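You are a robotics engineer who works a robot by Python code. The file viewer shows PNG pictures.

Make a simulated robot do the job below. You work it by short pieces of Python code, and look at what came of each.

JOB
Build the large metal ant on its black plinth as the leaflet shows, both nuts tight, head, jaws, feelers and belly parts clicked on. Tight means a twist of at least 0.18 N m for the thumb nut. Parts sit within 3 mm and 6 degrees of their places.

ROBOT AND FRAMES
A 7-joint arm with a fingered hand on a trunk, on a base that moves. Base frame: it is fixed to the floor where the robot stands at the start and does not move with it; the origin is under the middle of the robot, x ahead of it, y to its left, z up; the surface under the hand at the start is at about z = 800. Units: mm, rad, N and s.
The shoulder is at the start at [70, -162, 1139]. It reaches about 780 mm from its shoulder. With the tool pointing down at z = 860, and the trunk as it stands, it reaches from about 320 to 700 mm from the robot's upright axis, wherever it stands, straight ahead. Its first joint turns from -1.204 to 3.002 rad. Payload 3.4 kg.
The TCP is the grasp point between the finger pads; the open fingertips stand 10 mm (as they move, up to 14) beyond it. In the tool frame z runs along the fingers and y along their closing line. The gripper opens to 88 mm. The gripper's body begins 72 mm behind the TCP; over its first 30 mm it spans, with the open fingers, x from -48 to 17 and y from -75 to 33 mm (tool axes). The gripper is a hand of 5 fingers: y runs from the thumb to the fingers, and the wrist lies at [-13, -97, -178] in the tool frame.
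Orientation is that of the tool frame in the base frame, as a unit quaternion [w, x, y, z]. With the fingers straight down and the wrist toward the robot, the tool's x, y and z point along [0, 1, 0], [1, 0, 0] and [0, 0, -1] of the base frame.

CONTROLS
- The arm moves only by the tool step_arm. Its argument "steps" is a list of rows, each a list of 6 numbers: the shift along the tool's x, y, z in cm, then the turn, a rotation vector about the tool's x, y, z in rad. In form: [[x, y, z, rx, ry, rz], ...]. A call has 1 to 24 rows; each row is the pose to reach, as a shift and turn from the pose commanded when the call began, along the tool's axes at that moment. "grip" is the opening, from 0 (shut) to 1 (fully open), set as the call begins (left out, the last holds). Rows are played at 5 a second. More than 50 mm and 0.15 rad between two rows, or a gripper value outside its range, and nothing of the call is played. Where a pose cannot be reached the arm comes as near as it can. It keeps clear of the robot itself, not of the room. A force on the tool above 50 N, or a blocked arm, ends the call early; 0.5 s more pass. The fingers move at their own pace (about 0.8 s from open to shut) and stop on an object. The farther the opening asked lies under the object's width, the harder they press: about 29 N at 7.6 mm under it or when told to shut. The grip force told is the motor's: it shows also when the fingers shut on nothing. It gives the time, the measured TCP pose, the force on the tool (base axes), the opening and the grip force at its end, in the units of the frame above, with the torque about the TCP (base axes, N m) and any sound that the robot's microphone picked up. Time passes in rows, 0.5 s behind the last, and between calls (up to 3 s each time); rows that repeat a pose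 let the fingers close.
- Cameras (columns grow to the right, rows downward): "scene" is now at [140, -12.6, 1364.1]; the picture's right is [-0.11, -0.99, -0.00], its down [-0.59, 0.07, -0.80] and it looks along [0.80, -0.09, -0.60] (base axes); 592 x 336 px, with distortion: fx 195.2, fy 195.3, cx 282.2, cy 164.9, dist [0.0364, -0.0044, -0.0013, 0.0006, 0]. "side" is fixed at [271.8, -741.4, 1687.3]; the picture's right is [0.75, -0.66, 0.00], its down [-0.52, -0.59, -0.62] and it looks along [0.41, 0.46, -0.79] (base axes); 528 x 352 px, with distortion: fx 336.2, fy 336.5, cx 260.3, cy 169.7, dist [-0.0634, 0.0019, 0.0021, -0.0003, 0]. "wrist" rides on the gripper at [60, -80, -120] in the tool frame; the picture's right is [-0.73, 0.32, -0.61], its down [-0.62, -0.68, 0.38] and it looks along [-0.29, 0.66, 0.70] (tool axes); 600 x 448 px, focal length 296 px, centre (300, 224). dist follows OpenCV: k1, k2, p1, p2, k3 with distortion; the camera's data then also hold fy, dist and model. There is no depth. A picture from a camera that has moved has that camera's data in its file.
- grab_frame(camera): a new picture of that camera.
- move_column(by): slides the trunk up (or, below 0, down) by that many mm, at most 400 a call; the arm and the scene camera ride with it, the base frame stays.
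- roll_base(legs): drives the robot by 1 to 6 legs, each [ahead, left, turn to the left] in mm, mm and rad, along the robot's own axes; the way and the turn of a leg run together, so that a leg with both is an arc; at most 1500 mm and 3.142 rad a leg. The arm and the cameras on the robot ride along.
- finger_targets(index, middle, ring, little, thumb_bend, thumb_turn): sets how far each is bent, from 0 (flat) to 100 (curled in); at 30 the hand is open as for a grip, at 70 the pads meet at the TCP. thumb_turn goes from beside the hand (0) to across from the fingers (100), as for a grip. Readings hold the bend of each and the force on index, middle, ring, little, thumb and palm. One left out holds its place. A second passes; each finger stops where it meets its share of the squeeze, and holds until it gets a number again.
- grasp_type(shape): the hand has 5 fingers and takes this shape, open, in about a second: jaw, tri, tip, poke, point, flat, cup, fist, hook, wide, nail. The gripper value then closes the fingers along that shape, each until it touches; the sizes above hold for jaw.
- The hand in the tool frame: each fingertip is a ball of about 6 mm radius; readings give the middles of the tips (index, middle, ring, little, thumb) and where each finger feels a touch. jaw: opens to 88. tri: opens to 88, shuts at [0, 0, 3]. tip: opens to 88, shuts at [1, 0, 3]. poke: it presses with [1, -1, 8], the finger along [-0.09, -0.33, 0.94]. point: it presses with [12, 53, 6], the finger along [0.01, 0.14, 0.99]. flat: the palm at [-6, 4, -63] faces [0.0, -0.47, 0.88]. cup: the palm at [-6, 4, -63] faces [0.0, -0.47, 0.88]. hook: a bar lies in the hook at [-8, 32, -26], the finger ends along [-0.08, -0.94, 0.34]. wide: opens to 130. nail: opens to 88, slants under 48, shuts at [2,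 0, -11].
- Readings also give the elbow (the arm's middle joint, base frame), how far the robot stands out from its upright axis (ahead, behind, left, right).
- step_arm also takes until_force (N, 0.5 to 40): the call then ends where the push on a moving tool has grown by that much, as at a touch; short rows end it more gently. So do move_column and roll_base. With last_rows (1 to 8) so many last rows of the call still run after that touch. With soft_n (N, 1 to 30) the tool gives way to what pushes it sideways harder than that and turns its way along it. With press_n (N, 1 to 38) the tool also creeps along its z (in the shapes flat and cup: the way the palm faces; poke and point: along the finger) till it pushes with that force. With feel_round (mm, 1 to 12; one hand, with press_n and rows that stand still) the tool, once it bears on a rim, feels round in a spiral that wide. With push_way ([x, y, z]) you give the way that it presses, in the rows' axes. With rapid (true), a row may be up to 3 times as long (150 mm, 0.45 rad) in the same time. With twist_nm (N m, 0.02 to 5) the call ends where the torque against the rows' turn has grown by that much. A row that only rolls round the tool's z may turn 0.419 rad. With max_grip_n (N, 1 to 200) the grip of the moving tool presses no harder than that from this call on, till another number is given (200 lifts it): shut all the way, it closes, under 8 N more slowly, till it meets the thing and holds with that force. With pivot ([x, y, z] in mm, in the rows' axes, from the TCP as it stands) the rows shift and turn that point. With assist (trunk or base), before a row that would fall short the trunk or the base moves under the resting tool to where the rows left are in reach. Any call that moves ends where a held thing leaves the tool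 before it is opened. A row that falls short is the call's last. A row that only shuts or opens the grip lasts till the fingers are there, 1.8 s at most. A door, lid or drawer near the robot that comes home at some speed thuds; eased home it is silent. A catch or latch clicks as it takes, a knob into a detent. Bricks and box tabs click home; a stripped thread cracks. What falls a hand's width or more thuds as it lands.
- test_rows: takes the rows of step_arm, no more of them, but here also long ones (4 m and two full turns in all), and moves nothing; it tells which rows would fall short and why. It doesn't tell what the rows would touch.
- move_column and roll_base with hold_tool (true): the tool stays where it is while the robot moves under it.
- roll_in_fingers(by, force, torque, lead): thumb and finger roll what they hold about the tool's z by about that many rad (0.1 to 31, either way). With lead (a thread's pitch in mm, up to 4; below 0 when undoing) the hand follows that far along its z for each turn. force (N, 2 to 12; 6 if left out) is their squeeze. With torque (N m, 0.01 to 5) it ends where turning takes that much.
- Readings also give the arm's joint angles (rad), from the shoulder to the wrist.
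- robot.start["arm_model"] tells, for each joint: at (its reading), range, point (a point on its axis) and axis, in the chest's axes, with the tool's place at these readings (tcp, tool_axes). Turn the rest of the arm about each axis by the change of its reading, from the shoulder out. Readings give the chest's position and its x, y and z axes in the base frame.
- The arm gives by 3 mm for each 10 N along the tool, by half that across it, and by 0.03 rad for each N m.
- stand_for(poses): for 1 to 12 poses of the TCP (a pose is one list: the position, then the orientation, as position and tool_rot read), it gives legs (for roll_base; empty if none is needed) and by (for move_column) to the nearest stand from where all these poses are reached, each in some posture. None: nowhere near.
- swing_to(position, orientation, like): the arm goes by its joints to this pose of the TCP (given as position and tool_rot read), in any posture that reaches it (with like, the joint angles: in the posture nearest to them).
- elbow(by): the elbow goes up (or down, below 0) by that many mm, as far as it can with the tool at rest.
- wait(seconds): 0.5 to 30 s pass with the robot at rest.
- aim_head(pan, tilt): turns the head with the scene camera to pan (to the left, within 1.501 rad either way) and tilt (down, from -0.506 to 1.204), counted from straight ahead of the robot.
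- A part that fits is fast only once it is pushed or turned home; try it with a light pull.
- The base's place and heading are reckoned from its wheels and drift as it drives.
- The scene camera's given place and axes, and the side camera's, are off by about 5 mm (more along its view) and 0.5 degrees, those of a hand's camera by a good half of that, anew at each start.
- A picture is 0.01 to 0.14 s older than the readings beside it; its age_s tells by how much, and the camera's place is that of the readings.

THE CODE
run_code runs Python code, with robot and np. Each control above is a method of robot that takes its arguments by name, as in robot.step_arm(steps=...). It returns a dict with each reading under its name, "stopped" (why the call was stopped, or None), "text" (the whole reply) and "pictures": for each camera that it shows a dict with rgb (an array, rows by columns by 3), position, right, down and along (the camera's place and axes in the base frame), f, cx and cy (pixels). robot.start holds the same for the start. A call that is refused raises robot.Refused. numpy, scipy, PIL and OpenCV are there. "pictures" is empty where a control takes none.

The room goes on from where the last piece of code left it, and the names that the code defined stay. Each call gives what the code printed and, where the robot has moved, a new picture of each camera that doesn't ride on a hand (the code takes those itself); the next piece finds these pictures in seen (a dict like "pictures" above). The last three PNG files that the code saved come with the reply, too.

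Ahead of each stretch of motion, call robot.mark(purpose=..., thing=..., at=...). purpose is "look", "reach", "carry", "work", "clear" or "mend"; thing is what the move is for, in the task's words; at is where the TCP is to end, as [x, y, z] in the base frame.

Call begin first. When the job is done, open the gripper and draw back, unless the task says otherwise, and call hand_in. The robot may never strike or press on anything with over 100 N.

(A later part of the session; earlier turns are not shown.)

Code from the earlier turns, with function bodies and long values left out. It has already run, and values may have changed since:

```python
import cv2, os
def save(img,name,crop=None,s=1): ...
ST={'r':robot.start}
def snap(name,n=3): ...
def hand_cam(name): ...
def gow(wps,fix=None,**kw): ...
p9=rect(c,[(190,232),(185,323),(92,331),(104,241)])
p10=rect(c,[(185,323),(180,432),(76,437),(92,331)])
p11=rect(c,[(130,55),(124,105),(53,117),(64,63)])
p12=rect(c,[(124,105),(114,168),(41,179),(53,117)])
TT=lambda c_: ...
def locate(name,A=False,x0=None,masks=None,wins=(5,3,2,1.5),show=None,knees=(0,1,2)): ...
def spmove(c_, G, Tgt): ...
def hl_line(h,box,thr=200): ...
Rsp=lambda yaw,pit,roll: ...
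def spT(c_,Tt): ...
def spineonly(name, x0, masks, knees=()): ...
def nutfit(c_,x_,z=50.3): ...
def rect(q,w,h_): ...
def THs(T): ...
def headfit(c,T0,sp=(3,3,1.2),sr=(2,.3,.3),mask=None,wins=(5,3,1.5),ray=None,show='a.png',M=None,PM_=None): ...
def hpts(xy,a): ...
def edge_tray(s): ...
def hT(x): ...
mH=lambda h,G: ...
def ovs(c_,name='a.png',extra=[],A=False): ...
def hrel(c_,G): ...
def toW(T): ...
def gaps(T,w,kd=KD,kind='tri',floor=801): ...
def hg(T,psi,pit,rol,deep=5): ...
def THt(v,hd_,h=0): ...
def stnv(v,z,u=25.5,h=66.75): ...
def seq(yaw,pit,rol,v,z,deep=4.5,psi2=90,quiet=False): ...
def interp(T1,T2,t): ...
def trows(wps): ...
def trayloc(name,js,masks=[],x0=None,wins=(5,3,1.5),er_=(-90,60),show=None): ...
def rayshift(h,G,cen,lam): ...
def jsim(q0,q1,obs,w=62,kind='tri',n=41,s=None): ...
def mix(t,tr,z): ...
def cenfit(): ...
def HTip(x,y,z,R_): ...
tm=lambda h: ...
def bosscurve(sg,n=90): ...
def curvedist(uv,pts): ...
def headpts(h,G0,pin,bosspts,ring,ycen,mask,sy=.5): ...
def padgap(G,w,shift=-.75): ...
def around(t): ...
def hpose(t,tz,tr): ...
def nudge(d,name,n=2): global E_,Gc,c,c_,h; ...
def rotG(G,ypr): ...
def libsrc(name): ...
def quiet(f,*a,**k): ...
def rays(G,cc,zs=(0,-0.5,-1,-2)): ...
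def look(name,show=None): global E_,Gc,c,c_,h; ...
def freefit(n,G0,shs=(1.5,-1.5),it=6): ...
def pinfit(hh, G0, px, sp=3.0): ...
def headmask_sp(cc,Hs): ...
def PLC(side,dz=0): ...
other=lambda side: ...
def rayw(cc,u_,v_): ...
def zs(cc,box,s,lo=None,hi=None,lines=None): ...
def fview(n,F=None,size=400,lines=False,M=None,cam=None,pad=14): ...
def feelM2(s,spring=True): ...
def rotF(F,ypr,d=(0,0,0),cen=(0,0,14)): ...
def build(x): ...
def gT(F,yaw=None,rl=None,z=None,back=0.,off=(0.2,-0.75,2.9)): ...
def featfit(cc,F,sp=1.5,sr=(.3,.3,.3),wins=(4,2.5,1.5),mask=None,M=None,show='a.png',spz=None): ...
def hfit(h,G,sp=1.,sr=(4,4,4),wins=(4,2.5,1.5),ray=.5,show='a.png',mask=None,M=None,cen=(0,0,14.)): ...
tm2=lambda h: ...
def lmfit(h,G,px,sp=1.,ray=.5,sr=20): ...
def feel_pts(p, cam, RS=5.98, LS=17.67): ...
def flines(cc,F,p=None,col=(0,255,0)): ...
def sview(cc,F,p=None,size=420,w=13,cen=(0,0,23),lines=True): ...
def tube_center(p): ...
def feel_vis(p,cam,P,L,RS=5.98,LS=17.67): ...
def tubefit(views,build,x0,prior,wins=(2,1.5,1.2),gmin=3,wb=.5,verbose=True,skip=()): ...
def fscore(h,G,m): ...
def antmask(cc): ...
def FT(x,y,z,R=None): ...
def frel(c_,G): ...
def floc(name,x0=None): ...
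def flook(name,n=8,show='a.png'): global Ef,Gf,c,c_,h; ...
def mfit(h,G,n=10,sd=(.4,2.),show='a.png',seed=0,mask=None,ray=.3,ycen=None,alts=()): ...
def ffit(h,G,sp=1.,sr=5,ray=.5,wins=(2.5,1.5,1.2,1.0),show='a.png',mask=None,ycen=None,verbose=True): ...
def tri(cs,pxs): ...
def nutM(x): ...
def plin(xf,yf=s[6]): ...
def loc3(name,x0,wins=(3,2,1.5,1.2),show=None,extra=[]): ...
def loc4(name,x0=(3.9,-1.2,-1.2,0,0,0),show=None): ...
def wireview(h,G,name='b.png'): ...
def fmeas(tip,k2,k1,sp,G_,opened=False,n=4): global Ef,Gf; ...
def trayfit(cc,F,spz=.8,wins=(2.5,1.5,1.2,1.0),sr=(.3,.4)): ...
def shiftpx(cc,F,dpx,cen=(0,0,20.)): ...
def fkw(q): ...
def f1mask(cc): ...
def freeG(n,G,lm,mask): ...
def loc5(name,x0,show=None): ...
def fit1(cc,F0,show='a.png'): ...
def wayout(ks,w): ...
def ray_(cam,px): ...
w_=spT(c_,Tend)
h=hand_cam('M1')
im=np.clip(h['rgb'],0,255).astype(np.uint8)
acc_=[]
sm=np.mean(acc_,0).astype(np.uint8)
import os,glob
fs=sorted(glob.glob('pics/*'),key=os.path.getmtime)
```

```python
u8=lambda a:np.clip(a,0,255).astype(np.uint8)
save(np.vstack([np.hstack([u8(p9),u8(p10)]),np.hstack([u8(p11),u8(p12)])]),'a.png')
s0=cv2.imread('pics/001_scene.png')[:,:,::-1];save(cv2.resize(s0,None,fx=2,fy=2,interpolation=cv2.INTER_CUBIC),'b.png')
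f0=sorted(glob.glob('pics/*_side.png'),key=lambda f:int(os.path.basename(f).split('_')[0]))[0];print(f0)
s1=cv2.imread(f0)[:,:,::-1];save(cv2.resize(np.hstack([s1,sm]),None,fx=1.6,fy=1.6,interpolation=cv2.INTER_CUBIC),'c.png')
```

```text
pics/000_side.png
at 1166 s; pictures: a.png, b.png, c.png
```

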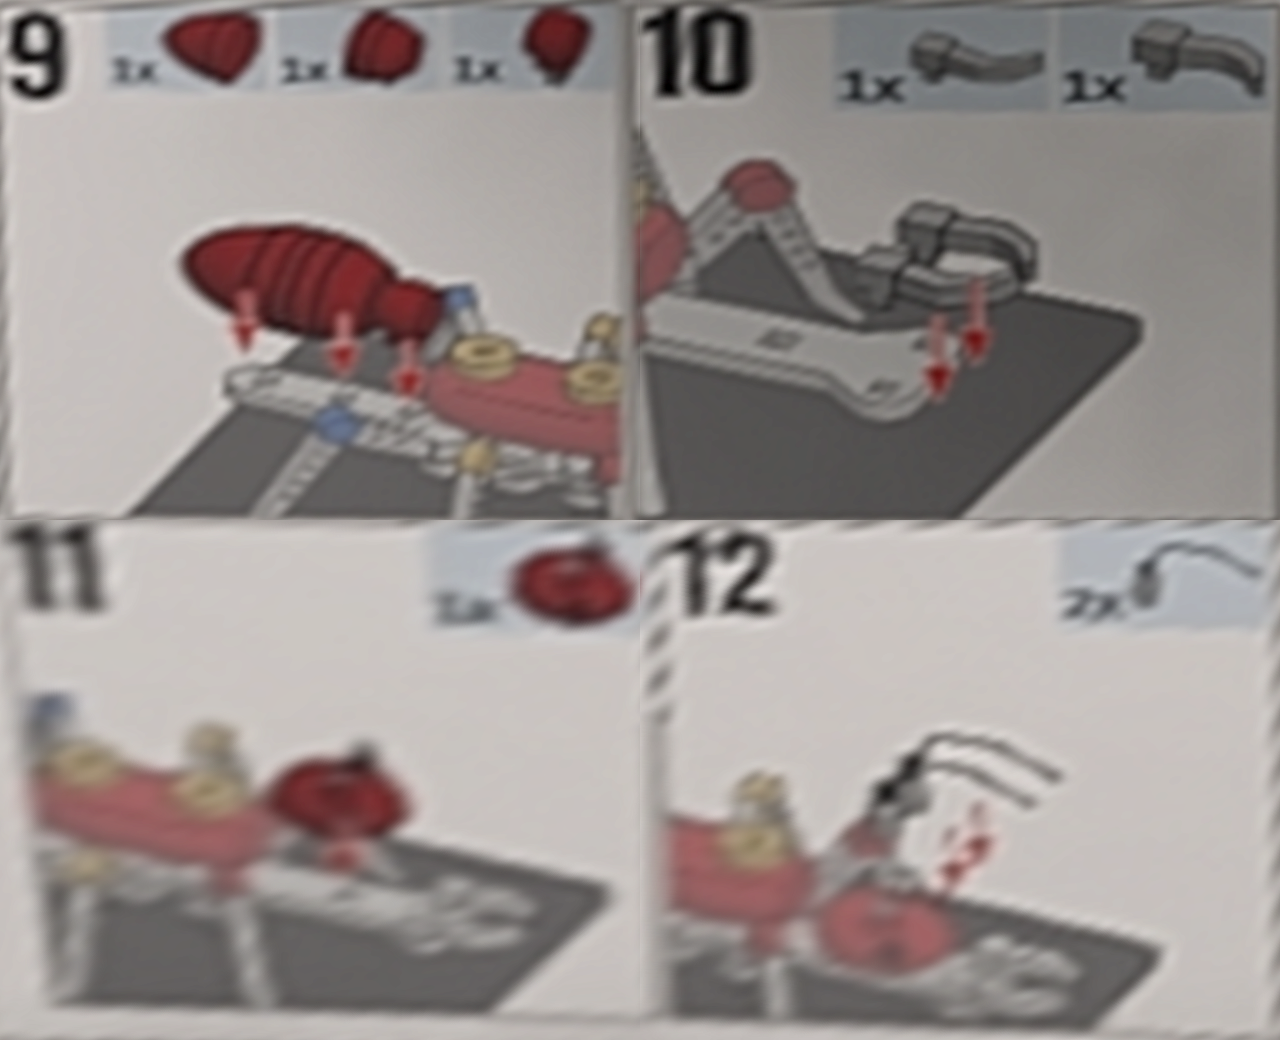

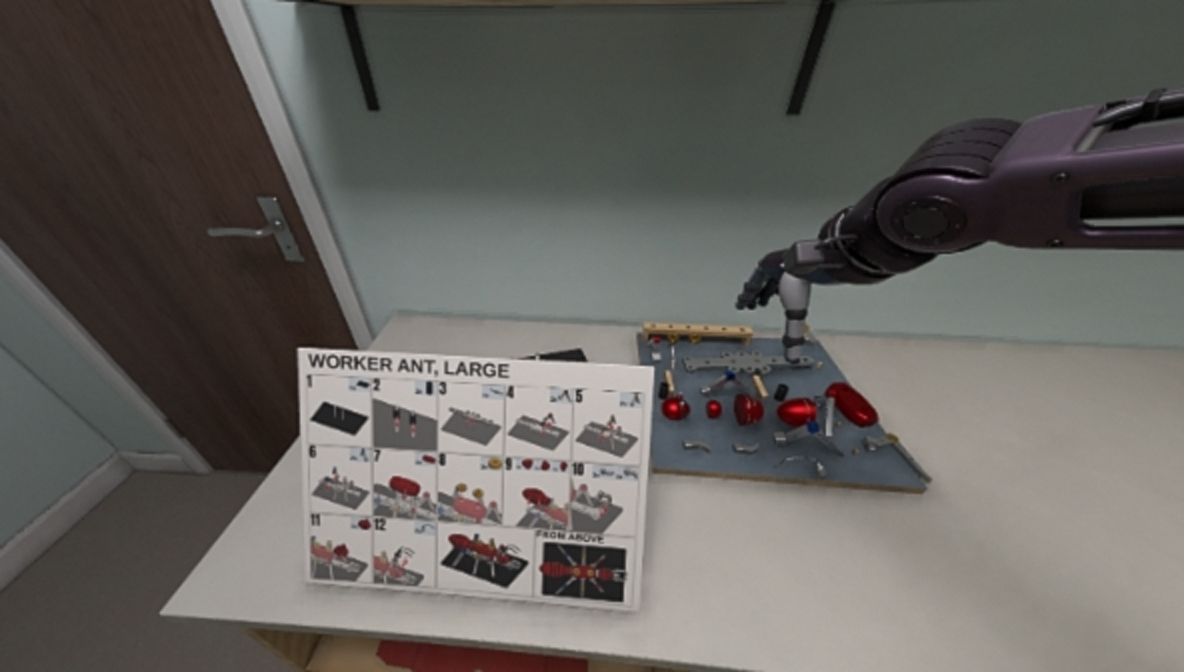

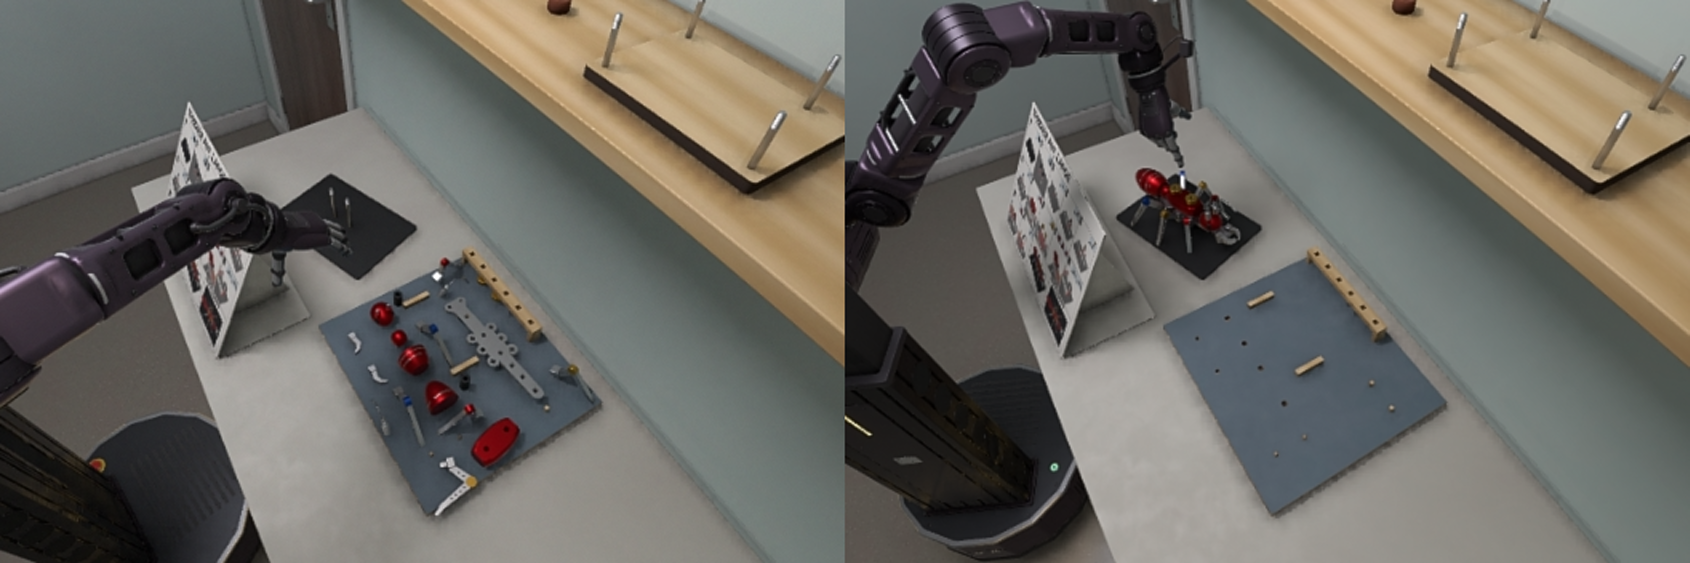

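Request:
hand_in()

```text
Handed in.
```

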